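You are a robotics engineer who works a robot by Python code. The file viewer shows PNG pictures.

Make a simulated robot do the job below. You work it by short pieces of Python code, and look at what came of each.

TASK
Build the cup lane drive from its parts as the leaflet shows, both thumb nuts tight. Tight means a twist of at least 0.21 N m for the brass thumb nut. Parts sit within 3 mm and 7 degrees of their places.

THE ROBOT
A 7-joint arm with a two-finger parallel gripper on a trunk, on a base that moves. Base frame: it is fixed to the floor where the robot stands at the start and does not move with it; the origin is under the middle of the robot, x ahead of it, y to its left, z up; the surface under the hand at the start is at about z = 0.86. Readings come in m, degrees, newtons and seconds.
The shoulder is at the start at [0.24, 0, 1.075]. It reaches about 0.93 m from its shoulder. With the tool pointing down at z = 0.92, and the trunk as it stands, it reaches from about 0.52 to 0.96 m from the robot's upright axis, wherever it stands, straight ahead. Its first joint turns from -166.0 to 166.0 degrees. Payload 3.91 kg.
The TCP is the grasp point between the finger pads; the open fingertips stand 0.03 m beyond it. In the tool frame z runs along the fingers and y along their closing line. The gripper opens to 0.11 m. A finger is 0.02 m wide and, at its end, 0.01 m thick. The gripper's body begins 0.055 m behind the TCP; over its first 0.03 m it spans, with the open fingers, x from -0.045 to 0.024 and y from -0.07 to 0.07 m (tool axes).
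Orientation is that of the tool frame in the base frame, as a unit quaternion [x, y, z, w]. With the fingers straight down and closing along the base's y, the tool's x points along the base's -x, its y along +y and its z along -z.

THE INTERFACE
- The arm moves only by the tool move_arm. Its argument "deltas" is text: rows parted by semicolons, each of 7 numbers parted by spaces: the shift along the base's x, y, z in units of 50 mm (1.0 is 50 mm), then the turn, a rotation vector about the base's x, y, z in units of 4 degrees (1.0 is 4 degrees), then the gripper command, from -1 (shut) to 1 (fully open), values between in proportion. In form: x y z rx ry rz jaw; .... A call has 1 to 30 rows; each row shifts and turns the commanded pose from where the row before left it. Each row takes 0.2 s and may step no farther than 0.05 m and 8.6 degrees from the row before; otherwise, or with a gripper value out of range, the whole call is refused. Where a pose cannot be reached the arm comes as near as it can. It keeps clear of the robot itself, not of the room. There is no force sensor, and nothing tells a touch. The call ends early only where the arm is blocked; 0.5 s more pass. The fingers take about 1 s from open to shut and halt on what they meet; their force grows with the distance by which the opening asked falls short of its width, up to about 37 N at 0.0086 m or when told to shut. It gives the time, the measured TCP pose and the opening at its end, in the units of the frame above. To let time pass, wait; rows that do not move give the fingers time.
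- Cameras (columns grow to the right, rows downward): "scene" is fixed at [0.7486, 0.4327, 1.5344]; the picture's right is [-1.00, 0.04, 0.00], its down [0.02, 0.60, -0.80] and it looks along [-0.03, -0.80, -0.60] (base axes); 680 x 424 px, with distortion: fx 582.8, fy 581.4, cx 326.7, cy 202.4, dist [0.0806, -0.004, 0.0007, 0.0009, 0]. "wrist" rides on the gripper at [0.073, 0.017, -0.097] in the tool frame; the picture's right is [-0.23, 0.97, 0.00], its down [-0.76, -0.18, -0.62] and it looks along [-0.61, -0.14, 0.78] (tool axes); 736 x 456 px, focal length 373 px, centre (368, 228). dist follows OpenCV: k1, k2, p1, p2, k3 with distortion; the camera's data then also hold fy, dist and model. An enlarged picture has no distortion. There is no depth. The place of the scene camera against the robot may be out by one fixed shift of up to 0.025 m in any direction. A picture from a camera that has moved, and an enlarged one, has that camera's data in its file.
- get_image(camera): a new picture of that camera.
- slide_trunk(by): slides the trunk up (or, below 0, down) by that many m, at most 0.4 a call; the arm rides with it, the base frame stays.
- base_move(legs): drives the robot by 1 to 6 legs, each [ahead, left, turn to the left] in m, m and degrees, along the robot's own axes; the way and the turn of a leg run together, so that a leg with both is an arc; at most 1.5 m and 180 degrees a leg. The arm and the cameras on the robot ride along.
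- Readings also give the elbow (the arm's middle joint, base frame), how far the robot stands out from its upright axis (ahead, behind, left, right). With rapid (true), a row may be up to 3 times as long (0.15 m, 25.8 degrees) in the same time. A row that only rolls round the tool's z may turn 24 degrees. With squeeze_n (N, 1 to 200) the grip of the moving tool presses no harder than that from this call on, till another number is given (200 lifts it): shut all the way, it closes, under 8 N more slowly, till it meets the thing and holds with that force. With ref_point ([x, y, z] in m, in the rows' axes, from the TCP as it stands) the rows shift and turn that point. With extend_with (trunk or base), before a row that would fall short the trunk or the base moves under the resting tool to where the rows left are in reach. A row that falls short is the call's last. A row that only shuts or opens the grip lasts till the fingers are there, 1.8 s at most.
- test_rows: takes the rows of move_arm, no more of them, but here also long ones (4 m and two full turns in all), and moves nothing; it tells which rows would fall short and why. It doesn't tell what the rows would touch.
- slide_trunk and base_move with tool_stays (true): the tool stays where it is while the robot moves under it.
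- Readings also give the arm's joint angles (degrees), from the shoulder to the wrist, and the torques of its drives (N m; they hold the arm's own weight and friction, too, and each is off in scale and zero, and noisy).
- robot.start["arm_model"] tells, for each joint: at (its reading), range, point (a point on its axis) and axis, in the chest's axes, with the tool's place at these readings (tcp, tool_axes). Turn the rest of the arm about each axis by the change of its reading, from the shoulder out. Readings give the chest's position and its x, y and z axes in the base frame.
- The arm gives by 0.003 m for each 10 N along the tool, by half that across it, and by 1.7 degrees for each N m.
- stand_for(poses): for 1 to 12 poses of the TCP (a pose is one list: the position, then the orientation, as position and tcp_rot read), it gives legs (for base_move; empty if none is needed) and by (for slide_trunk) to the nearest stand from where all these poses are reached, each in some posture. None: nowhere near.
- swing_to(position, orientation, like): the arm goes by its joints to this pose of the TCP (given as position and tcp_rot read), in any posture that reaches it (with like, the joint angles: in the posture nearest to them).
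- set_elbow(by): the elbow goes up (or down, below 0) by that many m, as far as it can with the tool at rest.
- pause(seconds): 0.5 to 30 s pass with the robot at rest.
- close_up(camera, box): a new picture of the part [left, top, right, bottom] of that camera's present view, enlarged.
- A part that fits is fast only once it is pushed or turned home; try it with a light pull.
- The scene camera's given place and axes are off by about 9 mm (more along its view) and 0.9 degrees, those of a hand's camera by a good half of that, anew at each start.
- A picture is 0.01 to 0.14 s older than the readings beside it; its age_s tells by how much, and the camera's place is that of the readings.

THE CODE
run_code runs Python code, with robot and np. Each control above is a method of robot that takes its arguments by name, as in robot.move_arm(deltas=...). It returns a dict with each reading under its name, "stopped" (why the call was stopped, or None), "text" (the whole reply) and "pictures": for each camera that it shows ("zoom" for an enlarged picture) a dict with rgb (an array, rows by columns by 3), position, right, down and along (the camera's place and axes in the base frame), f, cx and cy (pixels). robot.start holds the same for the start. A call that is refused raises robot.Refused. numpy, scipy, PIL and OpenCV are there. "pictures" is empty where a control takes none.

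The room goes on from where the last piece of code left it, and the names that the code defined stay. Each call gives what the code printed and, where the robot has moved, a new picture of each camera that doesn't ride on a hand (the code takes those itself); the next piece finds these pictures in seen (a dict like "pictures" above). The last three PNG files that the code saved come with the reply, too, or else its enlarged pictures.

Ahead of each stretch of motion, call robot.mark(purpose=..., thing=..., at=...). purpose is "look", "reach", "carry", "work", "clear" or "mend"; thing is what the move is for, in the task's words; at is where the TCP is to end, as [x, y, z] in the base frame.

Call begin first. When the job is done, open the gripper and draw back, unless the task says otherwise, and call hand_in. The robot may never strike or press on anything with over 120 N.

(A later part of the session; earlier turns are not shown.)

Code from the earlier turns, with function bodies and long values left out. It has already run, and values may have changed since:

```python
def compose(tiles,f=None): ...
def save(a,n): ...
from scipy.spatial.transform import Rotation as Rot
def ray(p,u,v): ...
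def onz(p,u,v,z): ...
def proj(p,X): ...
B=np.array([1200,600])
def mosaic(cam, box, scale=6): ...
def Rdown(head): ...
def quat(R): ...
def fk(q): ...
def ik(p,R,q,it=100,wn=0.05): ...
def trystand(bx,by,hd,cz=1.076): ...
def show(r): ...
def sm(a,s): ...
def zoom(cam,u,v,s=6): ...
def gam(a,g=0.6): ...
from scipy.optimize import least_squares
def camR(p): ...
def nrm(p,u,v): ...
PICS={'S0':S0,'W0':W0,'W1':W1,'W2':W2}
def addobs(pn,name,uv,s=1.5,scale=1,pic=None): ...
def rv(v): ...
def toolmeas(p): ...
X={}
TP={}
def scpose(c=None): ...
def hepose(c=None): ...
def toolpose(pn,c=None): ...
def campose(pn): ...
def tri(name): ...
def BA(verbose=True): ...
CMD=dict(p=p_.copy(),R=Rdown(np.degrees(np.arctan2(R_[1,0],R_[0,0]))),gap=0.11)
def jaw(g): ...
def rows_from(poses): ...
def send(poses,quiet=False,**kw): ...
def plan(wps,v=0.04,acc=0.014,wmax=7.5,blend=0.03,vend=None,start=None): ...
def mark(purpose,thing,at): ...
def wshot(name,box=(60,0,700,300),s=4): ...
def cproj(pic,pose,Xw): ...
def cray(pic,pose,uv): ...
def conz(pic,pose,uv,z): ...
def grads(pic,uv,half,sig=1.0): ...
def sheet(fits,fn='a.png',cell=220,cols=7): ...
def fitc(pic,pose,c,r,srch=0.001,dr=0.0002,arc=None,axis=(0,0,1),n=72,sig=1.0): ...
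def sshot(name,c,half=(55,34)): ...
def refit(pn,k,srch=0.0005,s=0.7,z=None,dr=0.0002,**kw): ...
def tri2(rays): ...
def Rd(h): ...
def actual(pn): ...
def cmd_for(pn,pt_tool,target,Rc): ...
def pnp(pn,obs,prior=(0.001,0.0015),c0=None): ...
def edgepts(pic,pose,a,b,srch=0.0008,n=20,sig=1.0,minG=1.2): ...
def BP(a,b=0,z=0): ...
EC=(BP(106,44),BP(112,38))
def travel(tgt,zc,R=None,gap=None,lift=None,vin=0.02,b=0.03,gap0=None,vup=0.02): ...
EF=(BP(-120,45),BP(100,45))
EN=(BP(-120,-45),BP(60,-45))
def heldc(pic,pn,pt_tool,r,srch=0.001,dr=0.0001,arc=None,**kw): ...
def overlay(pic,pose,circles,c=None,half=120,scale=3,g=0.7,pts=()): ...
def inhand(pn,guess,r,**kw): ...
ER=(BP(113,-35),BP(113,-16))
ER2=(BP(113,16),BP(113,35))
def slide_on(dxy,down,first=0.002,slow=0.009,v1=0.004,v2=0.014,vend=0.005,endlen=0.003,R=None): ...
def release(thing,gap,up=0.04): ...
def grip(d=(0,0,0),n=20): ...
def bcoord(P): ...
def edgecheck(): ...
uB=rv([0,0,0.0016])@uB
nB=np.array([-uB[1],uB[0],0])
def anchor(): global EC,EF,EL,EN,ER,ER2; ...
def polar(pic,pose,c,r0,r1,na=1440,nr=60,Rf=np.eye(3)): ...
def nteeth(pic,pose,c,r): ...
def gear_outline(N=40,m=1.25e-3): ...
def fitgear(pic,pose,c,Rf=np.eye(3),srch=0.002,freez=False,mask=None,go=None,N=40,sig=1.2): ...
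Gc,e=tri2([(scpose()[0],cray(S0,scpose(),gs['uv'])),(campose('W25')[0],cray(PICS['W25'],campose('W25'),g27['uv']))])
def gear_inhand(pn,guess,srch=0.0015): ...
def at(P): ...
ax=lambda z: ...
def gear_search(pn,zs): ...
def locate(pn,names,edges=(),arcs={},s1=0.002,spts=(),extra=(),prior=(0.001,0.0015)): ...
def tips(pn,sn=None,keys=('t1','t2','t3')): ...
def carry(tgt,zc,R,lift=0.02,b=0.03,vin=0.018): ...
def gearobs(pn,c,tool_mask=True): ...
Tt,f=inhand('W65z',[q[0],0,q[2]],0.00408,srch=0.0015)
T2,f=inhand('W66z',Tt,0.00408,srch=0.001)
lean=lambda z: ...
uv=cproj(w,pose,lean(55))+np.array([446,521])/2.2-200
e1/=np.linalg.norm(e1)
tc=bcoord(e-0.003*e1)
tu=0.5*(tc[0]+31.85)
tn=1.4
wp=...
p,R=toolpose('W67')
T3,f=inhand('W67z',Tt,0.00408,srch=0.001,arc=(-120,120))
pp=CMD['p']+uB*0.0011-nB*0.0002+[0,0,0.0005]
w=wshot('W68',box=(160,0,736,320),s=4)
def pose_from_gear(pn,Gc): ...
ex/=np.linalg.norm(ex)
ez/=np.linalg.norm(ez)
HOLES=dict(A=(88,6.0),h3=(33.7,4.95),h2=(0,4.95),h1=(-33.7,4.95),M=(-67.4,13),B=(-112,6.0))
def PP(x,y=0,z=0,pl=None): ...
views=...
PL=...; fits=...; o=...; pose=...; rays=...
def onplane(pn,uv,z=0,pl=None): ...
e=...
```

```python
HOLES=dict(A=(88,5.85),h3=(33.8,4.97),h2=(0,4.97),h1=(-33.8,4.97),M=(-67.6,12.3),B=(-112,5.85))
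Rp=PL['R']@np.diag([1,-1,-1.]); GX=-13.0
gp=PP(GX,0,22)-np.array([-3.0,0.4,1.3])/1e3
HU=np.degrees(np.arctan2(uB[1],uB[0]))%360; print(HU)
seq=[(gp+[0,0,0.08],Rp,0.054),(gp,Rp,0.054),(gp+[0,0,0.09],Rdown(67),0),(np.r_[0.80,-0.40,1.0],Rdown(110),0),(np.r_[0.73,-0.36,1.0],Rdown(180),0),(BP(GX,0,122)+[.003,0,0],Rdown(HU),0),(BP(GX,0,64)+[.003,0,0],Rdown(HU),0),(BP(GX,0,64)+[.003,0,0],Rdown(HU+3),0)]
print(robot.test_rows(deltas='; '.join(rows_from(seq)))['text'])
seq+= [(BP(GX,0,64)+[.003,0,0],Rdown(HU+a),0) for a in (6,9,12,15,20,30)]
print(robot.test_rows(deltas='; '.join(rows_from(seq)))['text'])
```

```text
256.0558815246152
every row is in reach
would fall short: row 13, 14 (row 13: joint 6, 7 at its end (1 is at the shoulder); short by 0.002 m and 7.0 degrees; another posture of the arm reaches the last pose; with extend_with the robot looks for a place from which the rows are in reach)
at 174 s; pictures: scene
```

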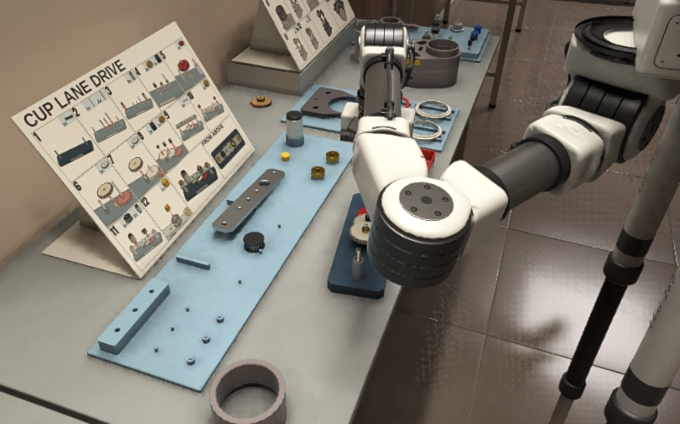

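```python
mark('reach','bridge plate',gp)
send(plan([dict(p=gp+PL['R'][:,2]*0.075,R=Rp,gap=0.054,b=0.04),dict(p=gp,v=0.016)]))
w=wshot('W69',box=(100,0,700,300),s=4); save(sm(w['rgb'],.68),'a.png')
def plate_fit(pn,pl0,holes,edges,srch=0.002,prior=(0.003,0.02)):
    """plate pose in the world as seen from picture pn (camera pose taken as given)"""
    pic=PICS[pn];pose=campose(pn);pl=dict(pl0)
    for sr in (srch,0.0004):
        fs=[];ob=[];ln=[]
        for k in holes:
            f=fitc(pic,pose,PP(HOLES[k][0],pl=pl),HOLES[k][1]/1e3,sr,0.0001,axis=pl['R'][:,2]); fs.append((k,f)); ob.append((k,nrm(pic,*f['uv'])))
        for a,b in edges:
            e=edgepts(pic,pose,PP(*a,pl=pl),PP(*b,pl=pl),min(sr,0.001),n=25)
            if len(e): ln.append((a,b,np.array([np.r_[nrm(pic,*q),1] for q in e])))
        def res(x):
            q=dict(o=pl0['o']+x[:3],R=pl0['R']@rv(x[3:])); out=[x[:3]/prior[0],x[3:]/prior[1]]
            for k,nn in ob: c=(PP(HOLES[k][0],pl=q)-pose[0])@pose[1]; out.append((c[:2]/c[2]-nn)*pic['f']/0.7)
            for a,b,e in ln:
                l=np.cross((PP(*a,pl=q)-pose[0])@pose[1],(PP(*b,pl=q)-pose[0])@pose[1]);l/=np.linalg.norm(l[:2]); out.append(e@l*pic['f']/1.5)
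            return np.concatenate(out)
        o=least_squares(res,np.zeros(6),loss='soft_l1',f_scale=2,x_scale=0.001); o=least_squares(res,o.x,loss='cauchy',f_scale=1.5,x_scale=0.001); x=o.x; pl=dict(o=pl0['o']+x[:3],R=pl0['R']@rv(x[3:]))
    sg=np.sqrt(np.diag(np.linalg.inv(o.jac.T@o.jac)))
    p,R=toolpose(pn); T=dict(o=R.T@(pl['o']-p),R=R.T@pl['R'])
    print(pn,'plate in tool mm',(T['o']*1e3).round(2),'rot deg',np.degrees(Rot.from_matrix(np.diag([1,-1,-1.])@T['R']).as_rotvec()).round(2),'sd',(sg[:3]*1e3).round(2),np.degrees(sg[3:]).round(2),'res',o.fun[6:6+2*len(ob)].round(1),'edge n',len(o.fun)-6-2*len(ob),np.median(abs(o.fun[6+2*len(ob):])).round(2))
    return T,fs
PE=[((10,20),(60,20)),((10,-20),(60,-20)),((-70,20),(-35,20))]
T,fs=plate_fit('W69',PL,['h3','h2','h1'],PE); sheet(fs,'b.png')
```

```text
t 177.2 pos [0.8526, -0.4491, 0.9049] rot [0.832, 0.553, 0.038, -0.028] gap 0.0597 stopped None 
 q [-45.0, 86.0, 92.1, 94.1, -82.5, -92.4, 40.9] tau [1.45, 18.41, -9.53, -0.27, 0.13, 0.08, 0.09] elbow [0.701, -0.139, 1.1221] chest [0.2631, -0.2034, 1.1486]
 cmd [ 0.8562 -0.4503  0.904 ] meas-cmd mm [-3.6  1.2  0.9] rot deg [0.1  0.28 0.2 ] rows 13
W69 plate in tool mm [12.74 -0.15 22.23] rot deg [-0.11 -0.21 -0.16] sd [0.03 0.05 0.13] [0.48 0.15 0.04] res [ 0.3 -0.4  0.2  0.4 -0.3  0.1] edge n 57 0.04
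at 177 s; pictures: scene, a.png, b.png
```

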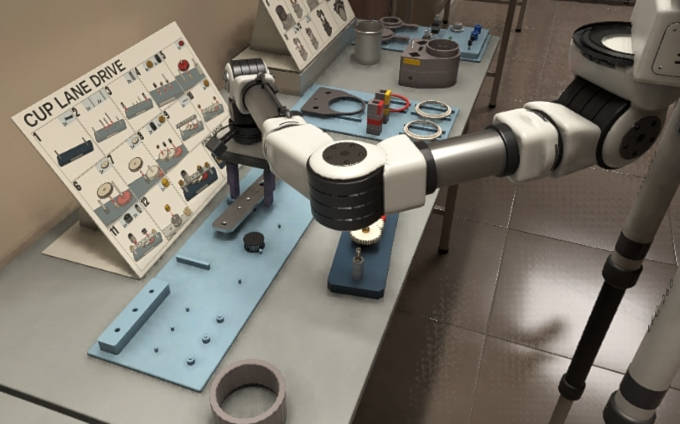

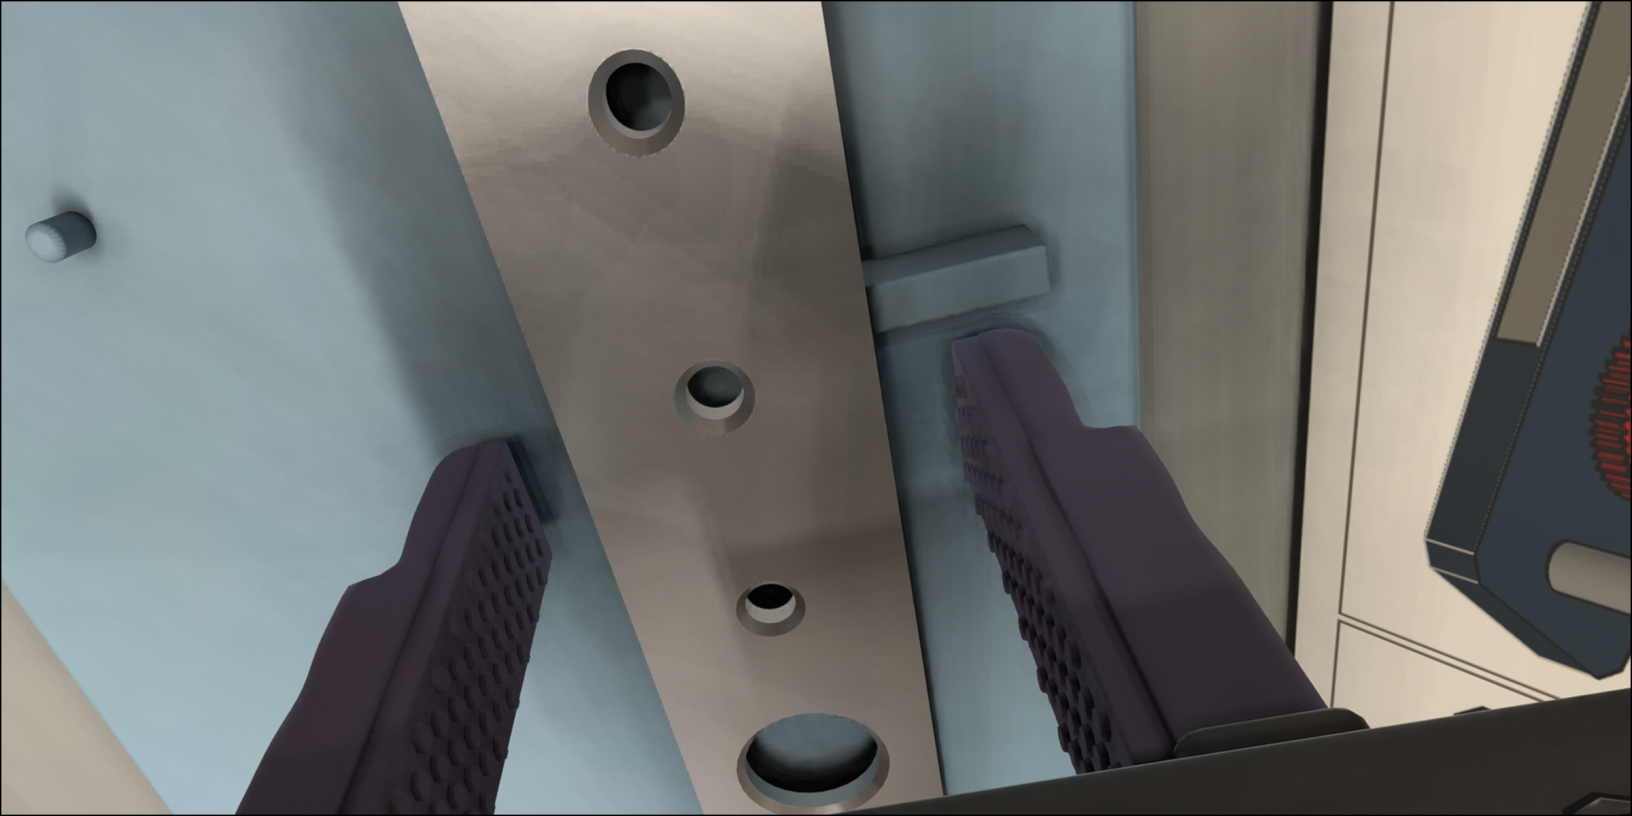

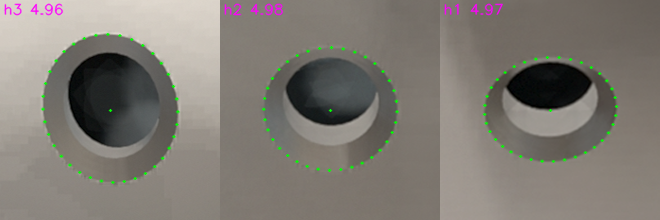

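```python
grip(n=36)
mark('carry','bridge plate',BP(GX,0,42)+[0,0,0.0222])
p0=CMD['p'].copy()
send(plan([dict(p=p0+PL['R'][:,2]*0.003,v=0.003,b=0),dict(p=p0+PL['R'][:,2]*0.012,v=0.012,b=0.004),dict(p=p0+[-0.004,0,0.05],R=Rdown(67),v=0.02)]))
w=wshot('W70',box=(180,0,560,300),s=4); save(sm(w['rgb'],.8),'a.png')
def Tw(pn,T): p,R=toolpose(pn); return dict(o=p+R@T['o'],R=R@T['R'])
PE=[((10,20),(60,20)),((10,-20),(60,-20)),((-70,20),(-45,20)),((-70,-20),(-45,-20))]
T1,fs=plate_fit('W70',Tw('W70',T),['h3','h2','h1'],PE); sheet(fs,'b.png')
```

```text
t 177.8 pos [0.8525, -0.4494, 0.9048] rot [0.832, 0.553, 0.038, -0.028] gap 0.0397 stopped None 
 q [-45.0, 86.0, 92.1, 94.1, -82.4, -92.4, 40.9] tau [1.0, 18.97, -9.12, 0.19, 0.11, 0.04, 0.15] elbow [0.6986, -0.1401, 1.1225] chest [0.2631, -0.2035, 1.1486]
 cmd [ 0.8562 -0.4503  0.904 ] meas-cmd mm [-3.7  0.9  0.8] rot deg [0.1  0.28 0.2 ] rows 1
t 179.2 pos [0.849, -0.4494, 0.9546] rot [0.833, 0.553, -0.002, -0.002] gap 0.0397 stopped None 
 q [-47.1, 87.1, 85.7, 95.1, -87.7, -94.7, 42.4] tau [1.1, 18.93, -10.26, 0.01, 0.03, 0.18, 0.16] elbow [0.6968, -0.1255, 1.1325] chest [0.2632, -0.2035, 1.1486]
 cmd [ 0.8522 -0.4503  0.954 ] meas-cmd mm [-3.2  0.9  0.6] rot deg [0.06 0.32 0.16] rows 5
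W70 plate in tool mm [13.12 -0.25 22.2 ] rot deg [-0.16 -0.11 -0.12] sd [0.03 0.06 0.13] [0.46 0.11 0.02] res [ 0.4 -0.6  0.3  0.2  0.3  0.3] edge n 82 0.07
at 179 s; pictures: scene, a.png, b.png
```

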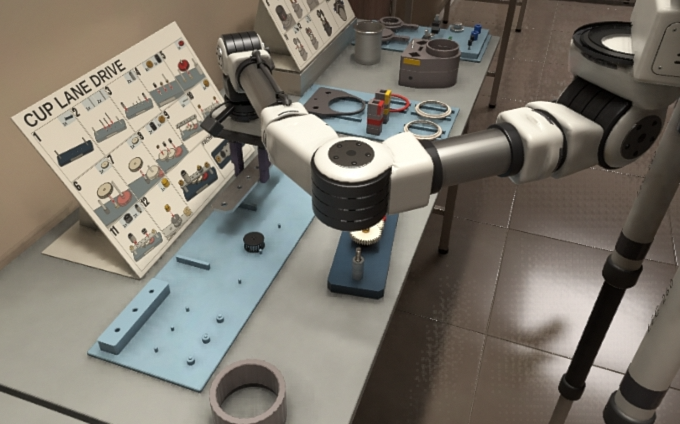

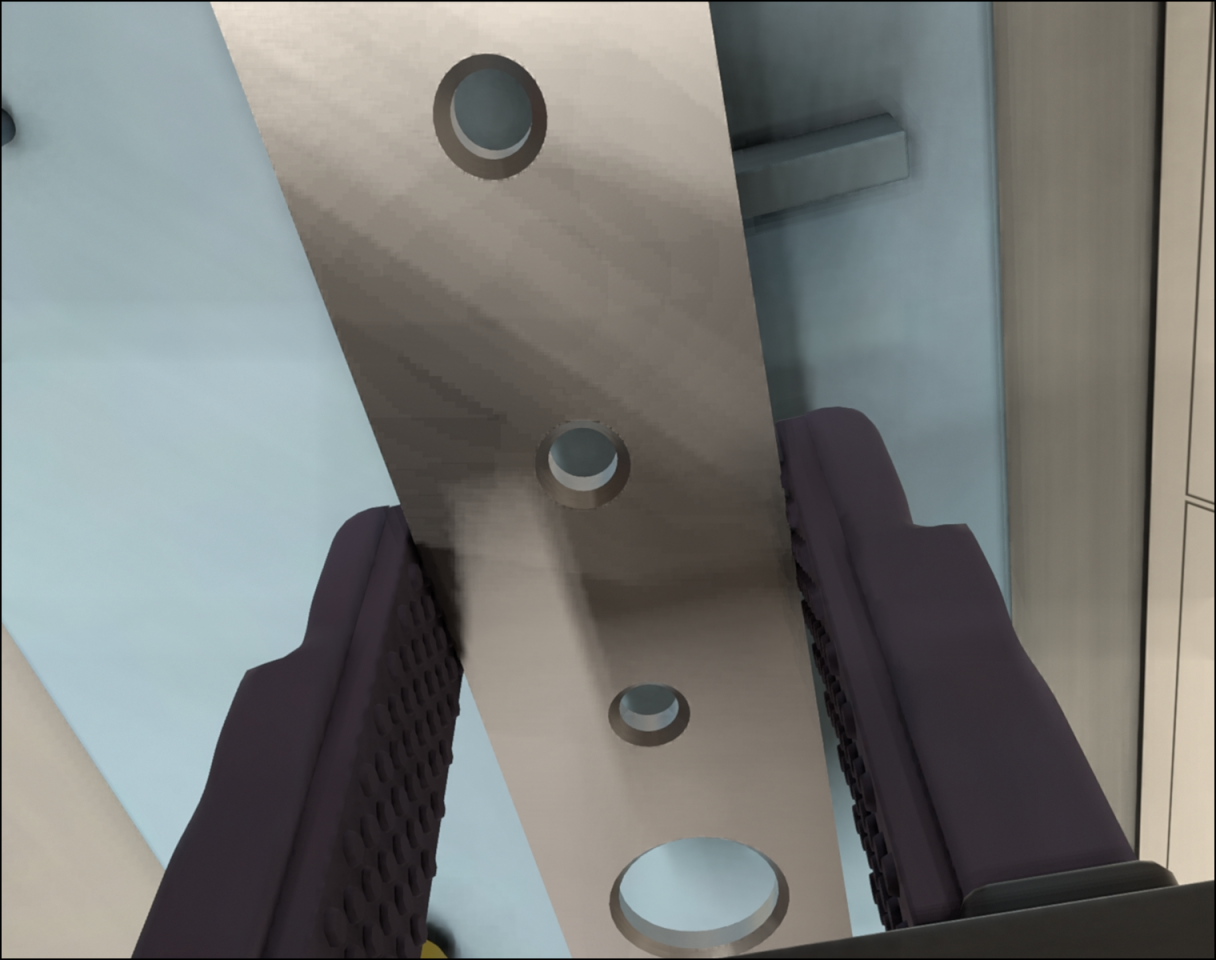

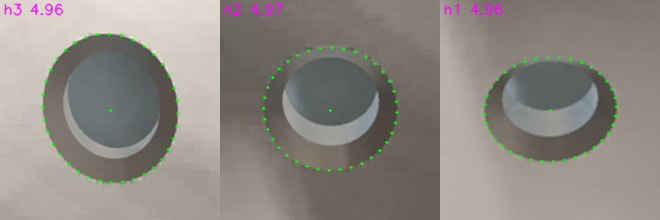

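```python
Rf=Rdown(HU); OFFB=np.array([-3.0,0.5,1.5])/1e3
tgt=BP(0,0,78+6)-Rf@T1['o']-OFFB; print(tgt)
a=np.array([0.832,-0.44,1.0]); e=np.r_[tgt[:2],1.003]
wp=[dict(p=a,R=Rdown(80),b=0.03),dict(p=a+(e-a)*0.5,R=Rdown(168),b=0.03),dict(p=e,R=Rf,b=0.012),dict(p=tgt,v=0.012)]
ps=plan(wp,wmax=8.2); print(len(ps)); print(robot.test_rows(deltas='; '.join(rows_from(ps[:30])))['text'])
assert len(ps)<=31
if len(ps)>30: ps=ps[:-2]+ps[-1:]
send(ps)
w=wshot('W71',box=(0,0,736,320),s=4); save(sm(w['rgb'],.56),'a.png')
s=sshot('S71',BP(-40,0,60),(55,70)); save(sm(s['rgb'],1.3),'b.png')
```

```text
[ 0.6515 -0.3282  0.9835]
28
every row is in reach
t 185.1 pos [0.6481, -0.3283, 0.9828] rot [-0.616, 0.788, -0.001, 0.002] gap 0.0397 stopped None 
 q [-77.0, 95.2, 83.5, 140.8, -98.1, -90.2, -162.9] tau [0.45, 13.68, -7.77, -1.24, 0.17, 0.32, 0.11] elbow [0.5873, 0.0292, 1.1844] chest [0.2626, -0.2025, 1.1459]
 cmd [ 0.6515 -0.3282  0.9835] meas-cmd mm [-3.4 -0.1 -0.7] rot deg [ 0.05 -0.25 -0.02] rows 28
at 185 s; pictures: scene, a.png, b.png
```

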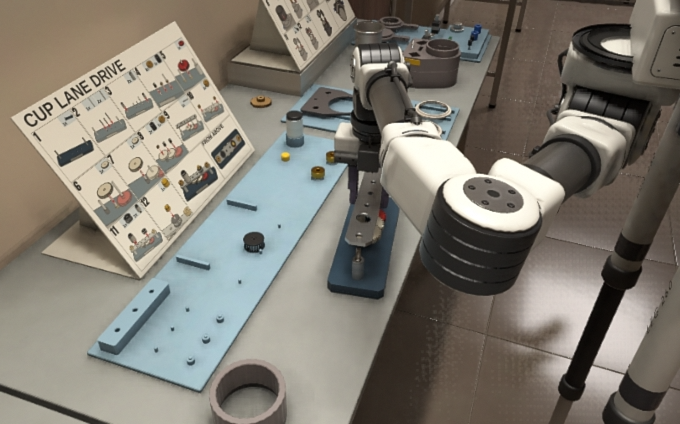

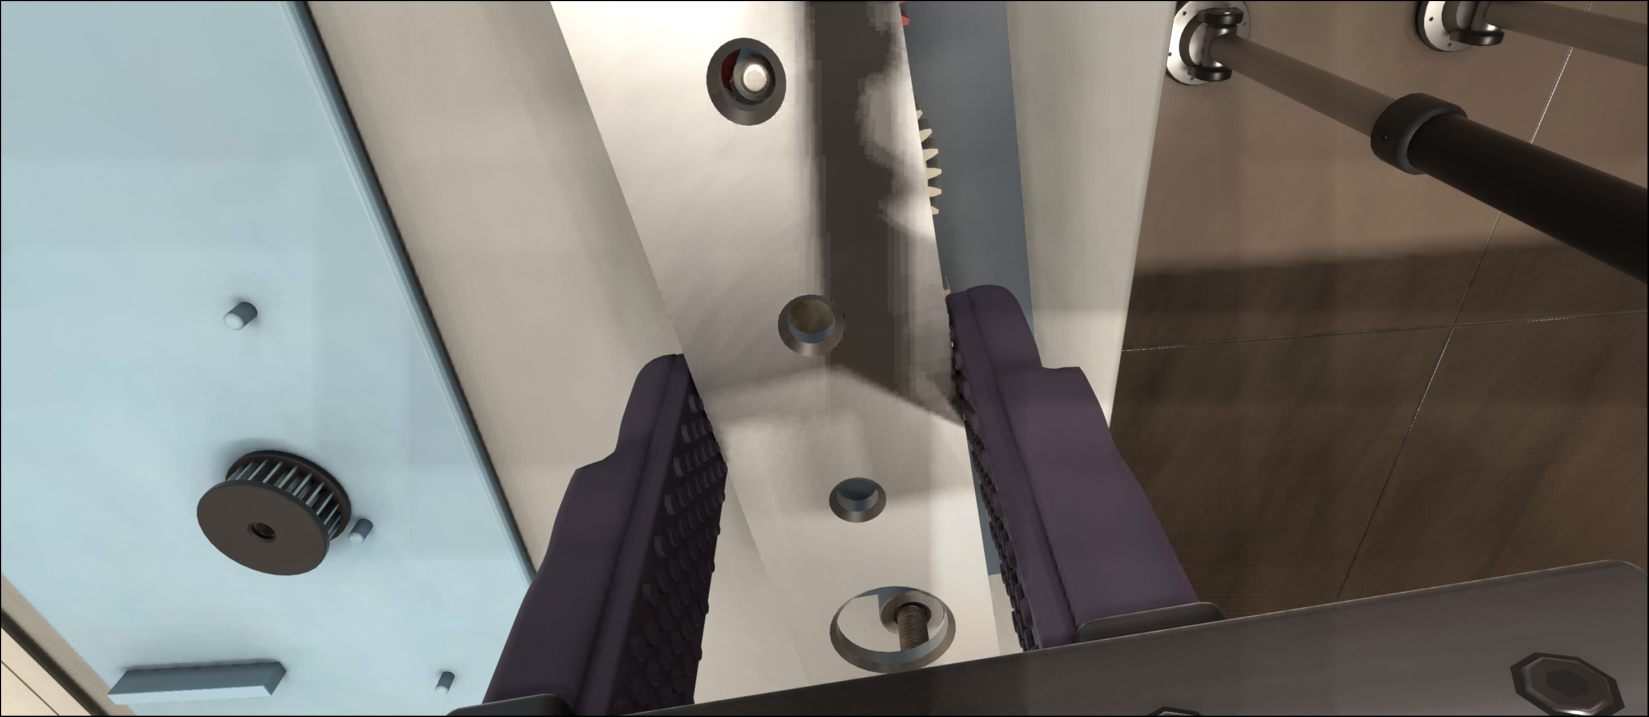

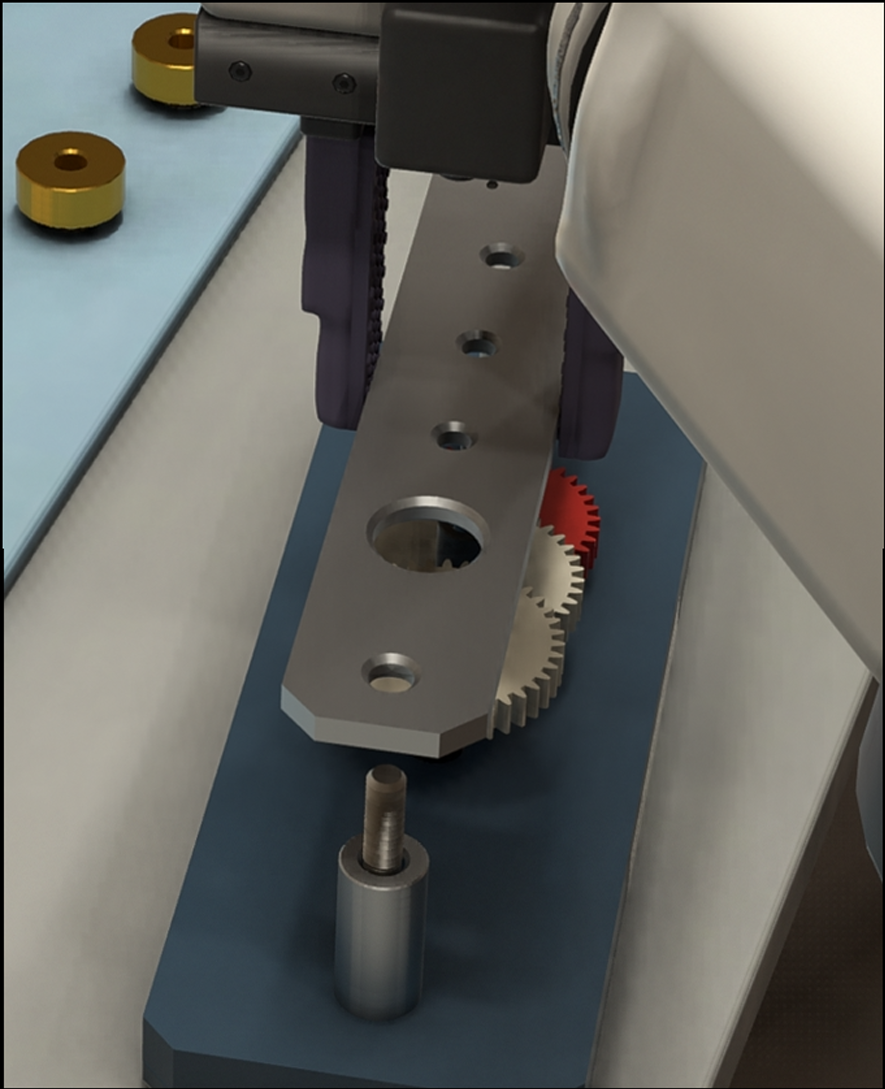

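```python
T2,fs=plate_fit('W71',Tw('W71',T1),['h3','h2','h1'],PE,srch=0.0005)
def platestate(pn,sn,T,hs=('B','M','h1','h2','h3'),names=('pul',),edges=None,extra=(),arcs={}):
    s=PICS[sn]; fs=[]
    for it in range(2):
        pl=Tw(pn,T); sp=[];fs=[]
        for k in hs:
            f=fitc(s,scpose(),PP(HOLES[k][0],pl=pl),HOLES[k][1]/1e3,0.002 if it==0 else 0.0005,0.0002); fs.append((k,f)); sp.append((PP(HOLES[k][0],pl=T),nrm(s,*f['uv'])))
        f2=locate(pn,list(names),edges if edges is not None else [EN],spts=sp,extra=extra,arcs=arcs,s1=0.002 if it==0 else 0.0007)
    pl=Tw(pn,T)
    for k in HOLES: print(k,(bcoord(PP(HOLES[k][0],0,-6,pl=pl))-[HOLES[k][0],0,0]).round(2))
    return pl,fs+f2
pl,fs=platestate('W71','S71',T2)
f=fitc(w,campose('W71'),X['t3'],0.003,0.002,arc=None); print('t3',bcoord(f['c'])); fs.append(('t3',f))
f=fitc(w,campose('W71'),BP(-112,0,36),0.0087,0.001,arc=(-100,60)); print('post',bcoord(f['c'])); fs.append(('post',f))
sheet(fs,'b.png',cols=8,cell=200)
```

```text
W71 plate in tool mm [13.12 -0.24 22.18] rot deg [-0.12 -0.13 -0.1 ] sd [0.02 0.06 0.13] [0.48 0.12 0.02] res [ 0.2 -0.5  0.3  0.2  0.5  0.3] edge n 74 0.07
W71 res {'pul': (0.1, -0.2), 'x0': (0.1, 0.5), 'x1': (0.2, 0.9), 'x2': (-0.4, 0.1), 'x3': (-0.1, -0.5), 'x4': (0.4, -1.1)} edges n=6 med 0.1
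 tool [ 0.6482 -0.3288  0.9844] sd mm [0.1  0.21 0.18] act-cmd [-3.21 -0.58  0.87] z-axis mrad [3.8 3.6] vs reading [-1.1 -1.7 -0.5] [ 0.09  0.02 -0.01]
W71 res {'pul': (0.1, -0.2), 'x0': (0.1, 0.5), 'x1': (0.1, 1.0), 'x2': (-0.4, 0.0), 'x3': (-0.1, -0.4), 'x4': (0.4, -1.1)} edges n=6 med 0.1
 tool [ 0.6482 -0.3288  0.9844] sd mm [0.1  0.21 0.18] act-cmd [-3.21 -0.58  0.87] z-axis mrad [3.8 3.6] vs reading [-1.1 -1.7 -0.5] [ 0.09  0.02 -0.01]
A [ 0.99 -0.02 77.14]
h3 [ 0.99  0.06 77.26]
h2 [ 0.99  0.12 77.33]
h1 [ 0.99  0.17 77.41]
M [ 0.99  0.22 77.48]
B [ 0.99  0.3  77.58]
t3 [32.6599  0.6149 69.    ]
post [-111.7419   -0.747    36.    ]
at 185 s; pictures: b.png
```

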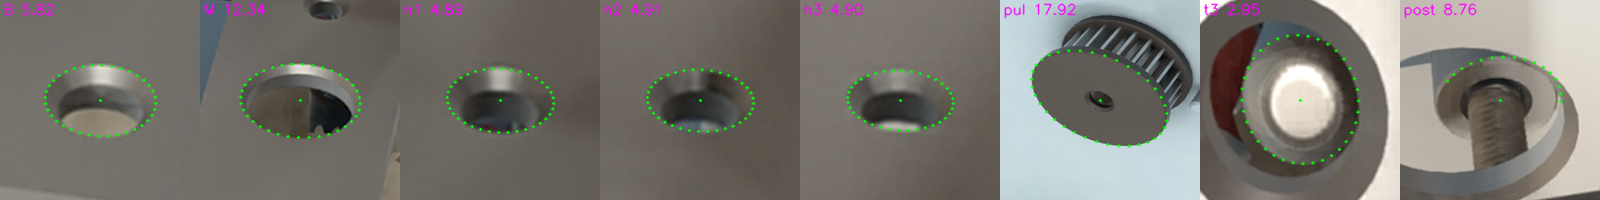

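```python
B0=PP(0,0,-6,pl=pl); c0=CMD['p'].copy()
wp=[dict(p=at(BP(-0.9,0.5,73)),b=0.001,v=0.004),dict(p=at(BP(-0.9,0.5,67)),b=0.001,v=0.003),dict(p=at(BP(0.1,0.0,61.5)),v=0.003)]
send(plan(wp,acc=0.004))
w=wshot('W72',box=(0,0,560,320),s=4); save(sm(w['rgb'],.7),'a.png')
s=sshot('S72',BP(-40,0,50),(55,70))
T3,fs=plate_fit('W72',Tw('W72',T2),['h2','h1','h3'],PE,srch=0.0007)
pl,fs=platestate('W72','S72',T3,hs=('B','M','h1','h2'))
save(sm(s['rgb'],1.3),'b.png')
```

```text
t 186.5 pos [0.6474, -0.3276, 0.9681] rot [-0.616, 0.788, 0.0, 0.001] gap 0.0397 stopped None 
 q [-77.1, 94.1, 86.0, 141.3, -95.5, -89.3, -163.0] tau [1.2, 13.1, -7.78, -1.74, 0.16, 0.25, 0.13] elbow [0.5914, 0.0295, 1.1718] chest [0.2626, -0.2025, 1.1459]
 cmd [ 0.6516 -0.3273  0.9677] meas-cmd mm [-4.2 -0.3  0.4] rot deg [ 0.07 -0.09 -0.02] rows 6
W72 plate in tool mm [13.12 -0.24 22.18] rot deg [ 0.22 -0.07 -0.1 ] sd [0.02 0.06 0.13] [0.49 0.11 0.02] res [ 0.1  0.   0.5  0.7  0.3 -0.6] edge n 82 0.1
W72 res {'pul': (-0.3, -0.0), 'x0': (0.1, 0.9), 'x1': (-0.2, 0.3), 'x2': (-0.5, -0.5), 'x3': (1.1, -1.0)} edges n=8 med 0.3
 tool [ 0.647  -0.3278  0.9693] sd mm [0.11 0.19 0.18] act-cmd [-4.55 -0.49  1.6 ] z-axis mrad [2.8 1.4] vs reading [-0.  -1.1 -0. ] [ 0.04 -0.02 -0.03]
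W72 res {'pul': (-0.3, -0.0), 'x0': (0.1, 0.9), 'x1': (-0.2, 0.3), 'x2': (-0.5, -0.5), 'x3': (1.1, -1.0)} edges n=8 med 0.3
 tool [ 0.647  -0.3278  0.9693] sd mm [0.11 0.19 0.18] act-cmd [-4.55 -0.49  1.6 ] z-axis mrad [2.8 1.4] vs reading [-0.  -1.1 -0. ] [ 0.04 -0.02 -0.03]
A [ 0.4  -1.5  62.18]
h3 [ 0.4  -1.38 62.23]
h2 [ 0.4  -1.31 62.26]
h1 [ 0.4  -1.24 62.29]
M [ 0.4  -1.16 62.32]
B [ 0.4  -1.06 62.36]
at 187 s; pictures: scene, a.png, b.png
```

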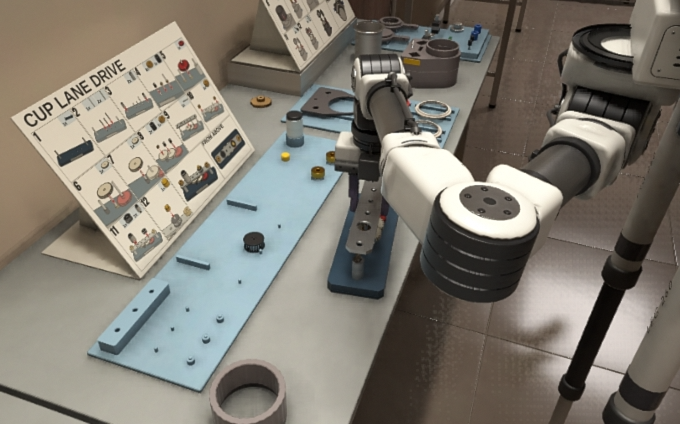

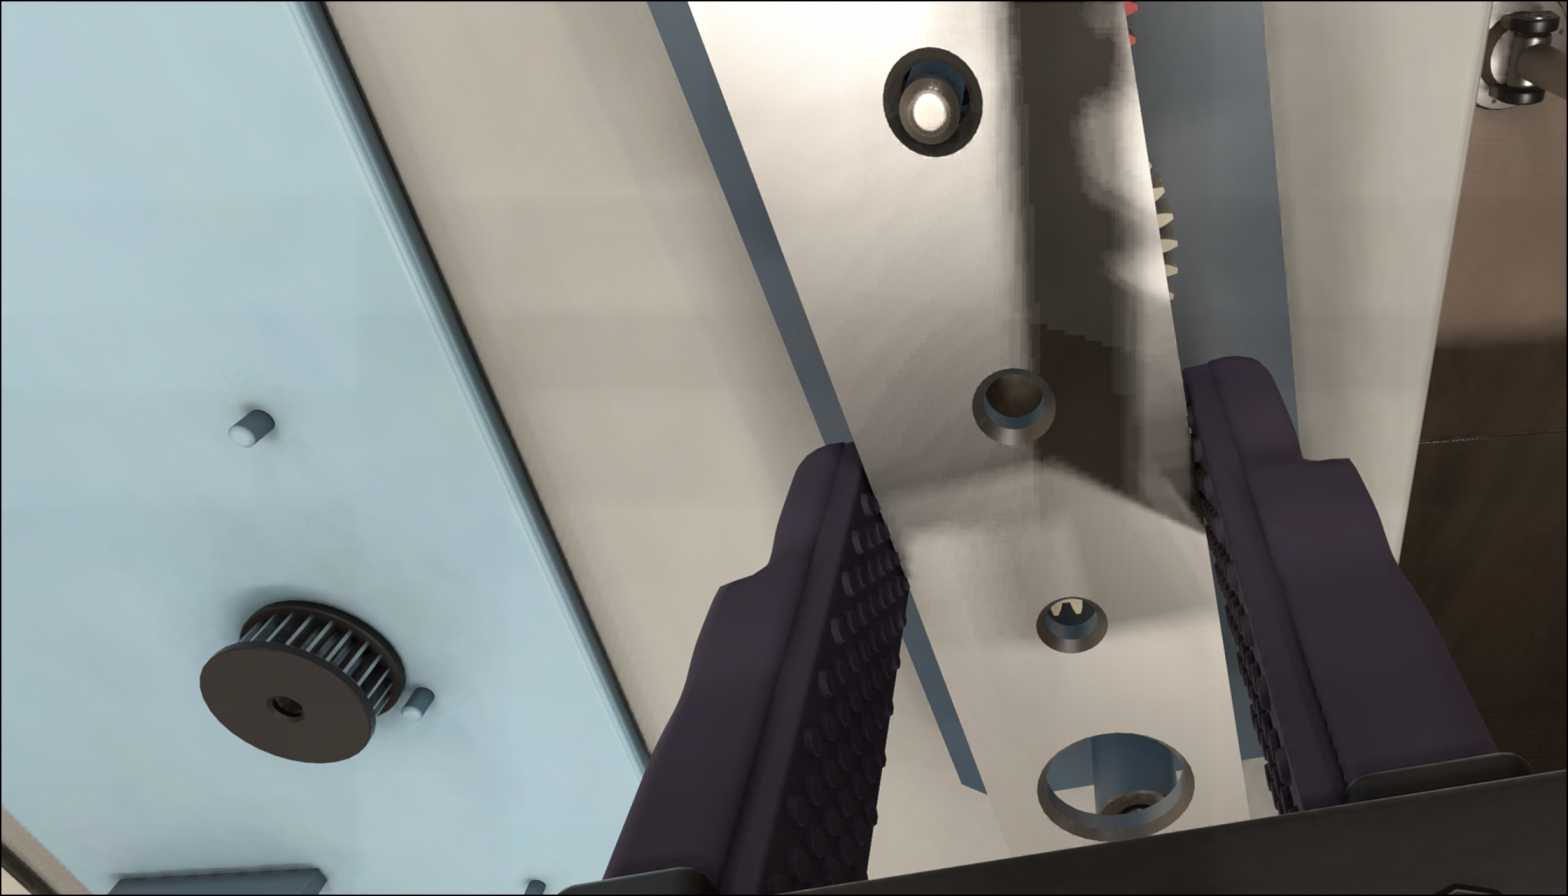

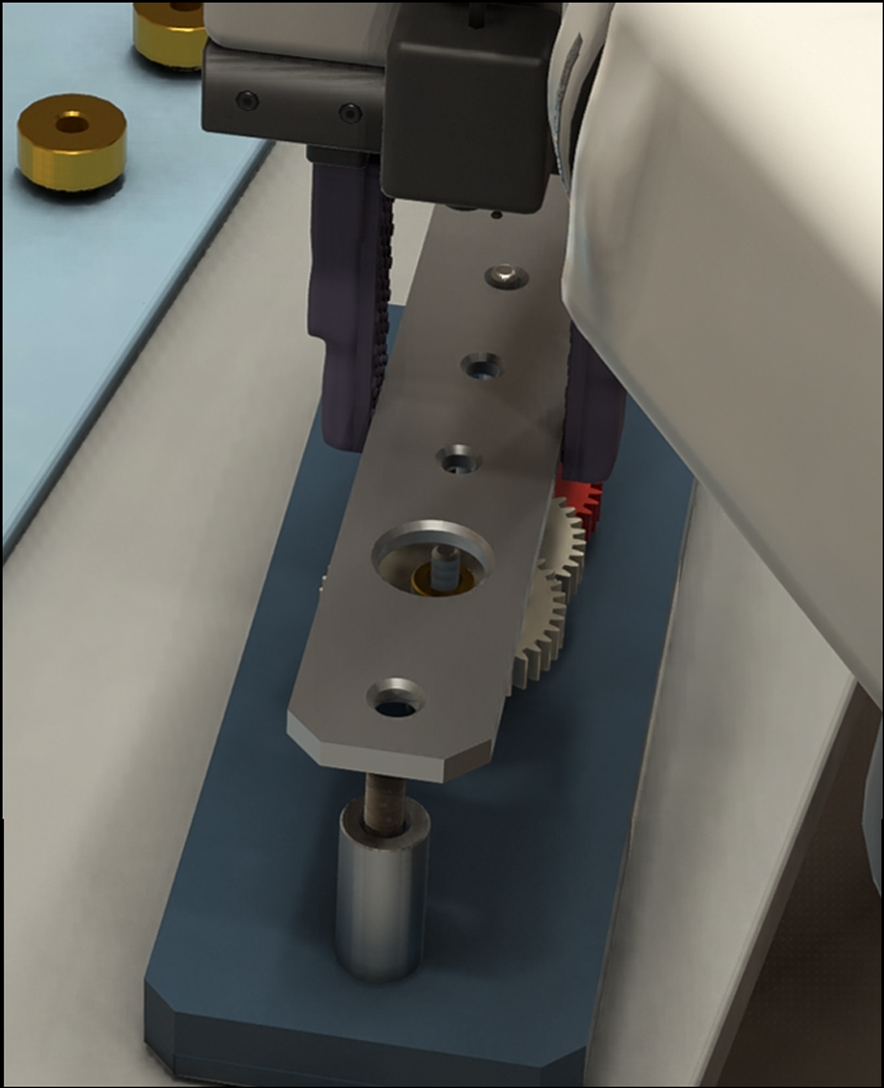

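```python
B0=PP(0,0,-6,pl=pl); c0=CMD['p'].copy(); Rf=rv([0,0,np.radians(0.12)])@Rf
send(plan([dict(p=at(BP(0.0,0.0,60.0)),R=Rf,v=0.002)],acc=0.003))
w=wshot('W73',box=(0,0,560,320),s=3); s=sshot('S73',BP(-40,0,50),(55,70))
pl,fs=platestate('W73','S73',T3,hs=('B','M','h1','h2'),edges=[(BP(-10,-45),BP(40,-45)),(BP(-10,45),BP(40,45))])
```

```text
t 187.1 pos [0.6491, -0.3267, 0.966] rot [-0.616, 0.788, -0.001, 0.002] gap 0.0397 stopped None 
 q [-77.1, 93.9, 86.5, 141.1, -95.0, -89.2, -162.8] tau [1.1, 12.51, -7.57, -1.19, 0.14, 0.31, 0.19] elbow [0.5896, 0.0319, 1.1726] chest [0.2626, -0.2025, 1.1459]
 cmd [ 0.6529 -0.3273  0.9654] meas-cmd mm [-3.8  0.6  0.6] rot deg [ 0.05 -0.25 -0.14] rows 2
W73 res {'pul': (-0.0, 0.1), 'x0': (-0.3, 0.5), 'x1': (-0.0, 0.7), 'x2': (-0.7, -0.1), 'x3': (0.9, -0.8)} edges n=33 med 0.1
 tool [ 0.6487 -0.3279  0.9669] sd mm [0.1  0.2  0.16] act-cmd [-4.17 -0.65  1.5 ] z-axis mrad [3.8 3.1] vs reading [ 0.1 -2.   0.1] [ 0.05 -0.03  0.04]
W73 res {'pul': (-0.0, 0.1), 'x0': (-0.3, 0.4), 'x1': (-0.0, 0.7), 'x2': (-0.7, -0.1), 'x3': (0.8, -0.9)} edges n=33 med 0.1
 tool [ 0.6487 -0.3279  0.9669] sd mm [0.1  0.2  0.16] act-cmd [-4.17 -0.65  1.5 ] z-axis mrad [3.8 3.1] vs reading [ 0.1 -2.   0.1] [ 0.05 -0.03  0.04]
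A [ 0.01  0.26 59.63]
h3 [ 0.01  0.36 59.78]
h2 [ 0.01  0.43 59.87]
h1 [ 0.01  0.49 59.96]
M [ 0.01  0.55 60.06]
B [ 0.01  0.64 60.18]
at 187 s; pictures: scene, 1012_zoom.png, 1013_zoom.png, 1014_zoom.png
```

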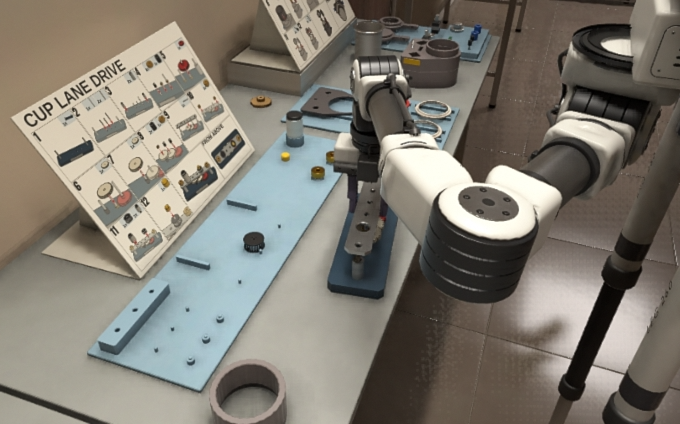

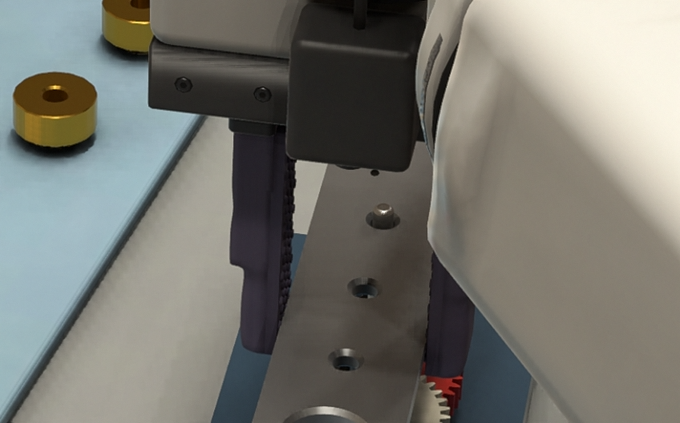

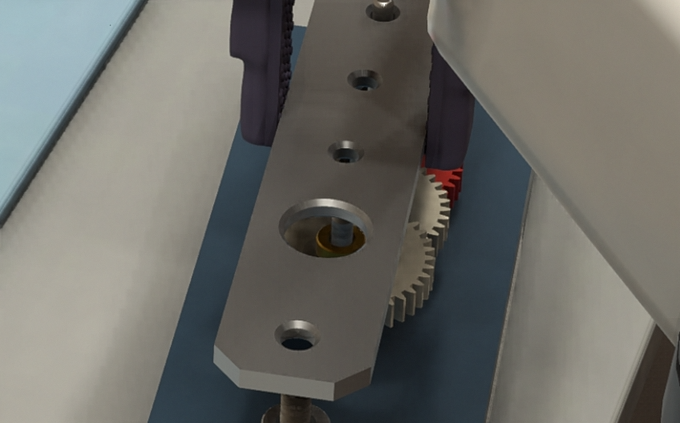

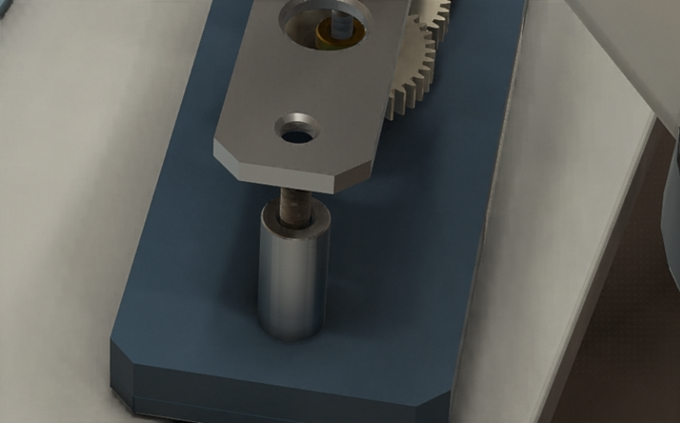

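```python
B0=PP(0,0,-6,pl=pl); c0=CMD['p'].copy()
send(plan([dict(p=at(BP(0.0,0.1,56.0)),v=0.002,b=0.001),dict(p=at(BP(0.0,0.1,50.0)),v=0.004)],acc=0.003))
w=wshot('W74',box=(0,0,560,320),s=3); s=sshot('S74',BP(-40,0,45),(55,70))
T4,fs=plate_fit('W74',Tw('W74',T3),['h2','h1'],PE,srch=0.0007)
pl,fs=platestate('W74','S74',T4,hs=('M','h1','h2'),edges=[(BP(-10,-45),BP(40,-45)),(BP(-10,45),BP(40,45))])
save(sm(s['rgb'],1.3),'b.png')
```

```text
t 188.5 pos [0.6492, -0.3273, 0.9557] rot [-0.616, 0.788, -0.001, 0.002] gap 0.0397 stopped None 
 q [-77.1, 93.7, 88.6, 141.2, -93.2, -88.1, -162.9] tau [0.92, 12.39, -7.71, -1.05, 0.16, 0.32, 0.14] elbow [0.5961, 0.0317, 1.173] chest [0.2616, -0.2037, 1.1467]
 cmd [ 0.6526 -0.3272  0.9556] meas-cmd mm [-3.4 -0.1  0.1] rot deg [ 0.05 -0.25 -0.14] rows 5
W74 plate in tool mm [13.21 -0.24 22.14] rot deg [ 0.3   0.1  -0.09] sd [0.04 0.13 0.21] [0.75 0.15 0.03] res [-0.  -0.4  0.4  0.5] edge n 81 0.04
W74 res {'pul': (-0.4, -0.0), 'x0': (-0.0, 0.3), 'x1': (-0.1, 0.1), 'x2': (0.1, -0.6)} edges n=33 med 0.0
 tool [ 0.6491 -0.3275  0.9574] sd mm [0.11 0.21 0.16] act-cmd [-3.52 -0.34  1.79] z-axis mrad [3.9 2.2] vs reading [-0.3 -1.6  0.2] [ 0.   -0.02 -0.05]
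W74 res {'pul': (-0.4, -0.0), 'x0': (-0.0, 0.3), 'x1': (-0.1, 0.0), 'x2': (0.1, -0.6)} edges n=33 med 0.0
 tool [ 0.6491 -0.3275  0.9574] sd mm [0.11 0.21 0.16] act-cmd [-3.52 -0.34  1.78] z-axis mrad [3.9 2.2] vs reading [-0.3 -1.6  0.2] [ 0.   -0.02 -0.05]
A [-0.36  0.5  49.92]
h3 [-0.36  0.6  50.18]
h2 [-0.36  0.67 50.34]
h1 [-0.36  0.73 50.5 ]
M [-0.36  0.8  50.66]
B [-0.36  0.88 50.88]
at 189 s; pictures: scene, b.png
```

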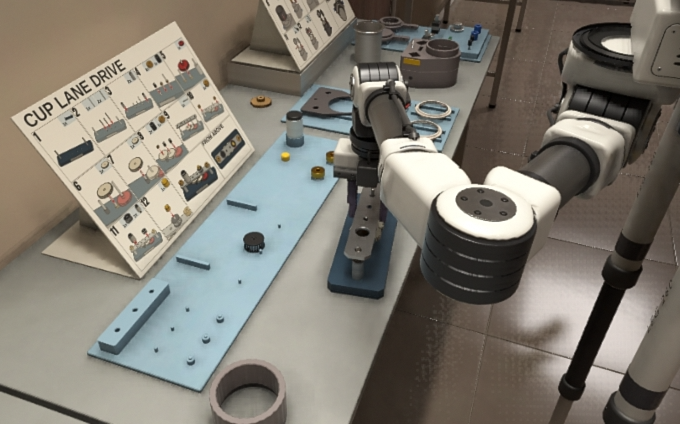

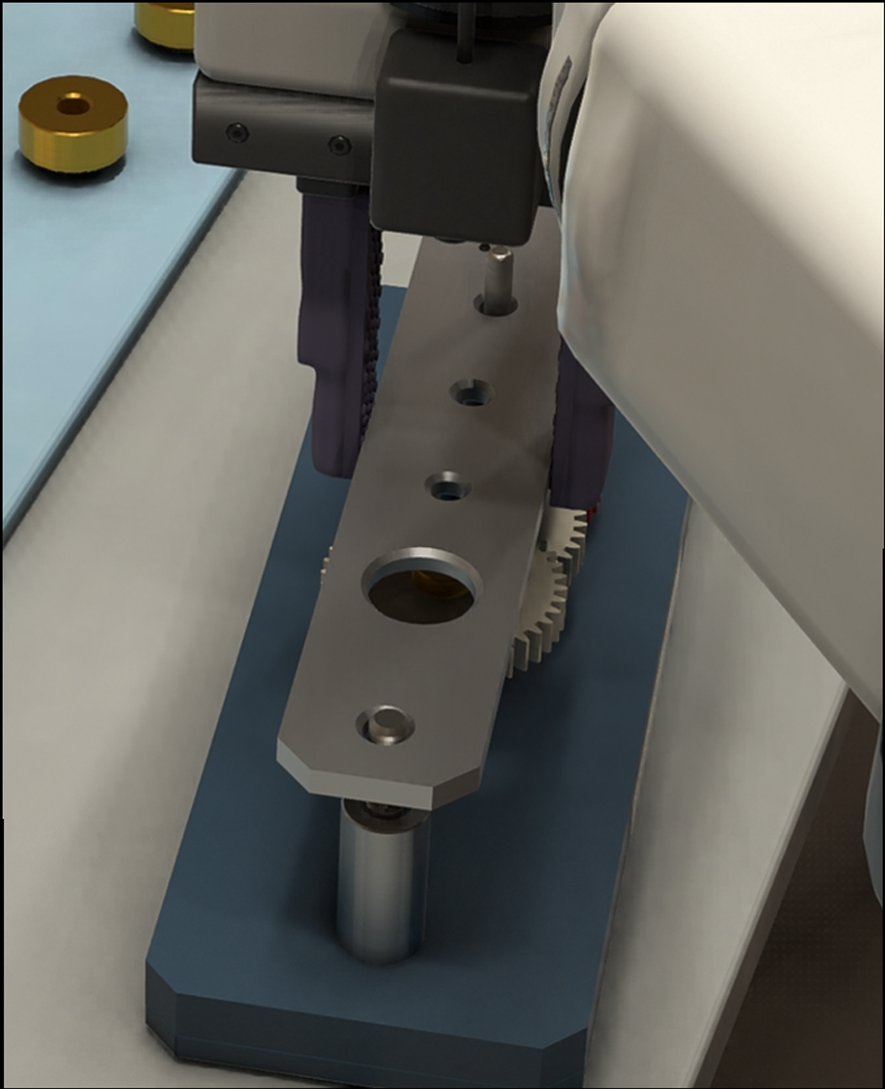

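```python
B0=PP(0,0,-6,pl=pl); c0=CMD['p'].copy()
send(plan([dict(p=at(BP(0.0,0.25,46.0)),v=0.004,b=0.001),dict(p=at(BP(0.0,0.2,41.0)),v=0.002,b=0),dict(p=at(BP(0.0,0.1,35.6)),v=0.003)],acc=0.003))
w=wshot('W75',box=(0,0,560,320),s=3); s=sshot('S75',BP(-40,0,40),(55,70))
T5,fs=plate_fit('W75',Tw('W75',T4),['h2','h1'],PE,srch=0.0007)
pl,fs=platestate('W75','S75',T5,hs=('M','B','h1'),edges=[(BP(-10,-45),BP(40,-45)),(BP(-10,45),BP(40,45))])
save(sm(s['rgb'],1.3),'b.png'); save(sm(w['rgb'],.9),'a.png')
```

```text
t 190.2 pos [0.6479, -0.3271, 0.9426] rot [-0.616, 0.788, -0.001, 0.001] gap 0.0397 stopped None 
 q [-77.0, 92.6, 91.0, 141.4, -90.7, -87.3, -163.0] tau [0.43, 12.57, -6.35, -0.57, 0.13, 0.18, 0.22] elbow [0.5926, 0.0302, 1.1656] chest [0.2614, -0.2036, 1.1468]
 cmd [ 0.652  -0.3274  0.9408] meas-cmd mm [-4.1  0.3  1.8] rot deg [-0.02 -0.16 -0.14] rows 7
W75 plate in tool mm [13.23 -0.24 22.11] rot deg [ 0.36 -0.03 -0.07] sd [0.04 0.13 0.21] [0.75 0.15 0.03] res [ 0.  -0.5  0.4  0.5] edge n 81 0.04
W75 res {'pul': (-0.6, -0.0), 'x0': (0.2, 0.3), 'x1': (0.0, -0.1), 'x2': (-0.1, -0.4)} edges n=34 med 0.1
 tool [ 0.648  -0.3279  0.9434] sd mm [0.09 0.18 0.15] act-cmd [-3.92 -0.47  2.6 ] z-axis mrad [ 2.9 -0.2] vs reading [-0.5 -2.2 -0.2] [-0.01 -0.02 -0.09]
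W75 res {'pul': (-0.6, -0.0), 'x0': (0.2, 0.3), 'x1': (0.0, -0.2), 'x2': (-0.1, -0.4)} edges n=34 med 0.1
 tool [ 0.648  -0.3279  0.9434] sd mm [0.09 0.18 0.15] act-cmd [-3.92 -0.47  2.6 ] z-axis mrad [ 2.9 -0.2] vs reading [-0.5 -2.2 -0.2] [-0.01 -0.02 -0.09]
A [ 0.33 -0.54 36.48]
h3 [ 0.33 -0.38 36.48]
h2 [ 0.33 -0.28 36.48]
h1 [ 0.33 -0.18 36.49]
M [ 0.33 -0.08 36.49]
B [ 0.33  0.05 36.49]
at 190 s; pictures: scene, b.png, a.png
```

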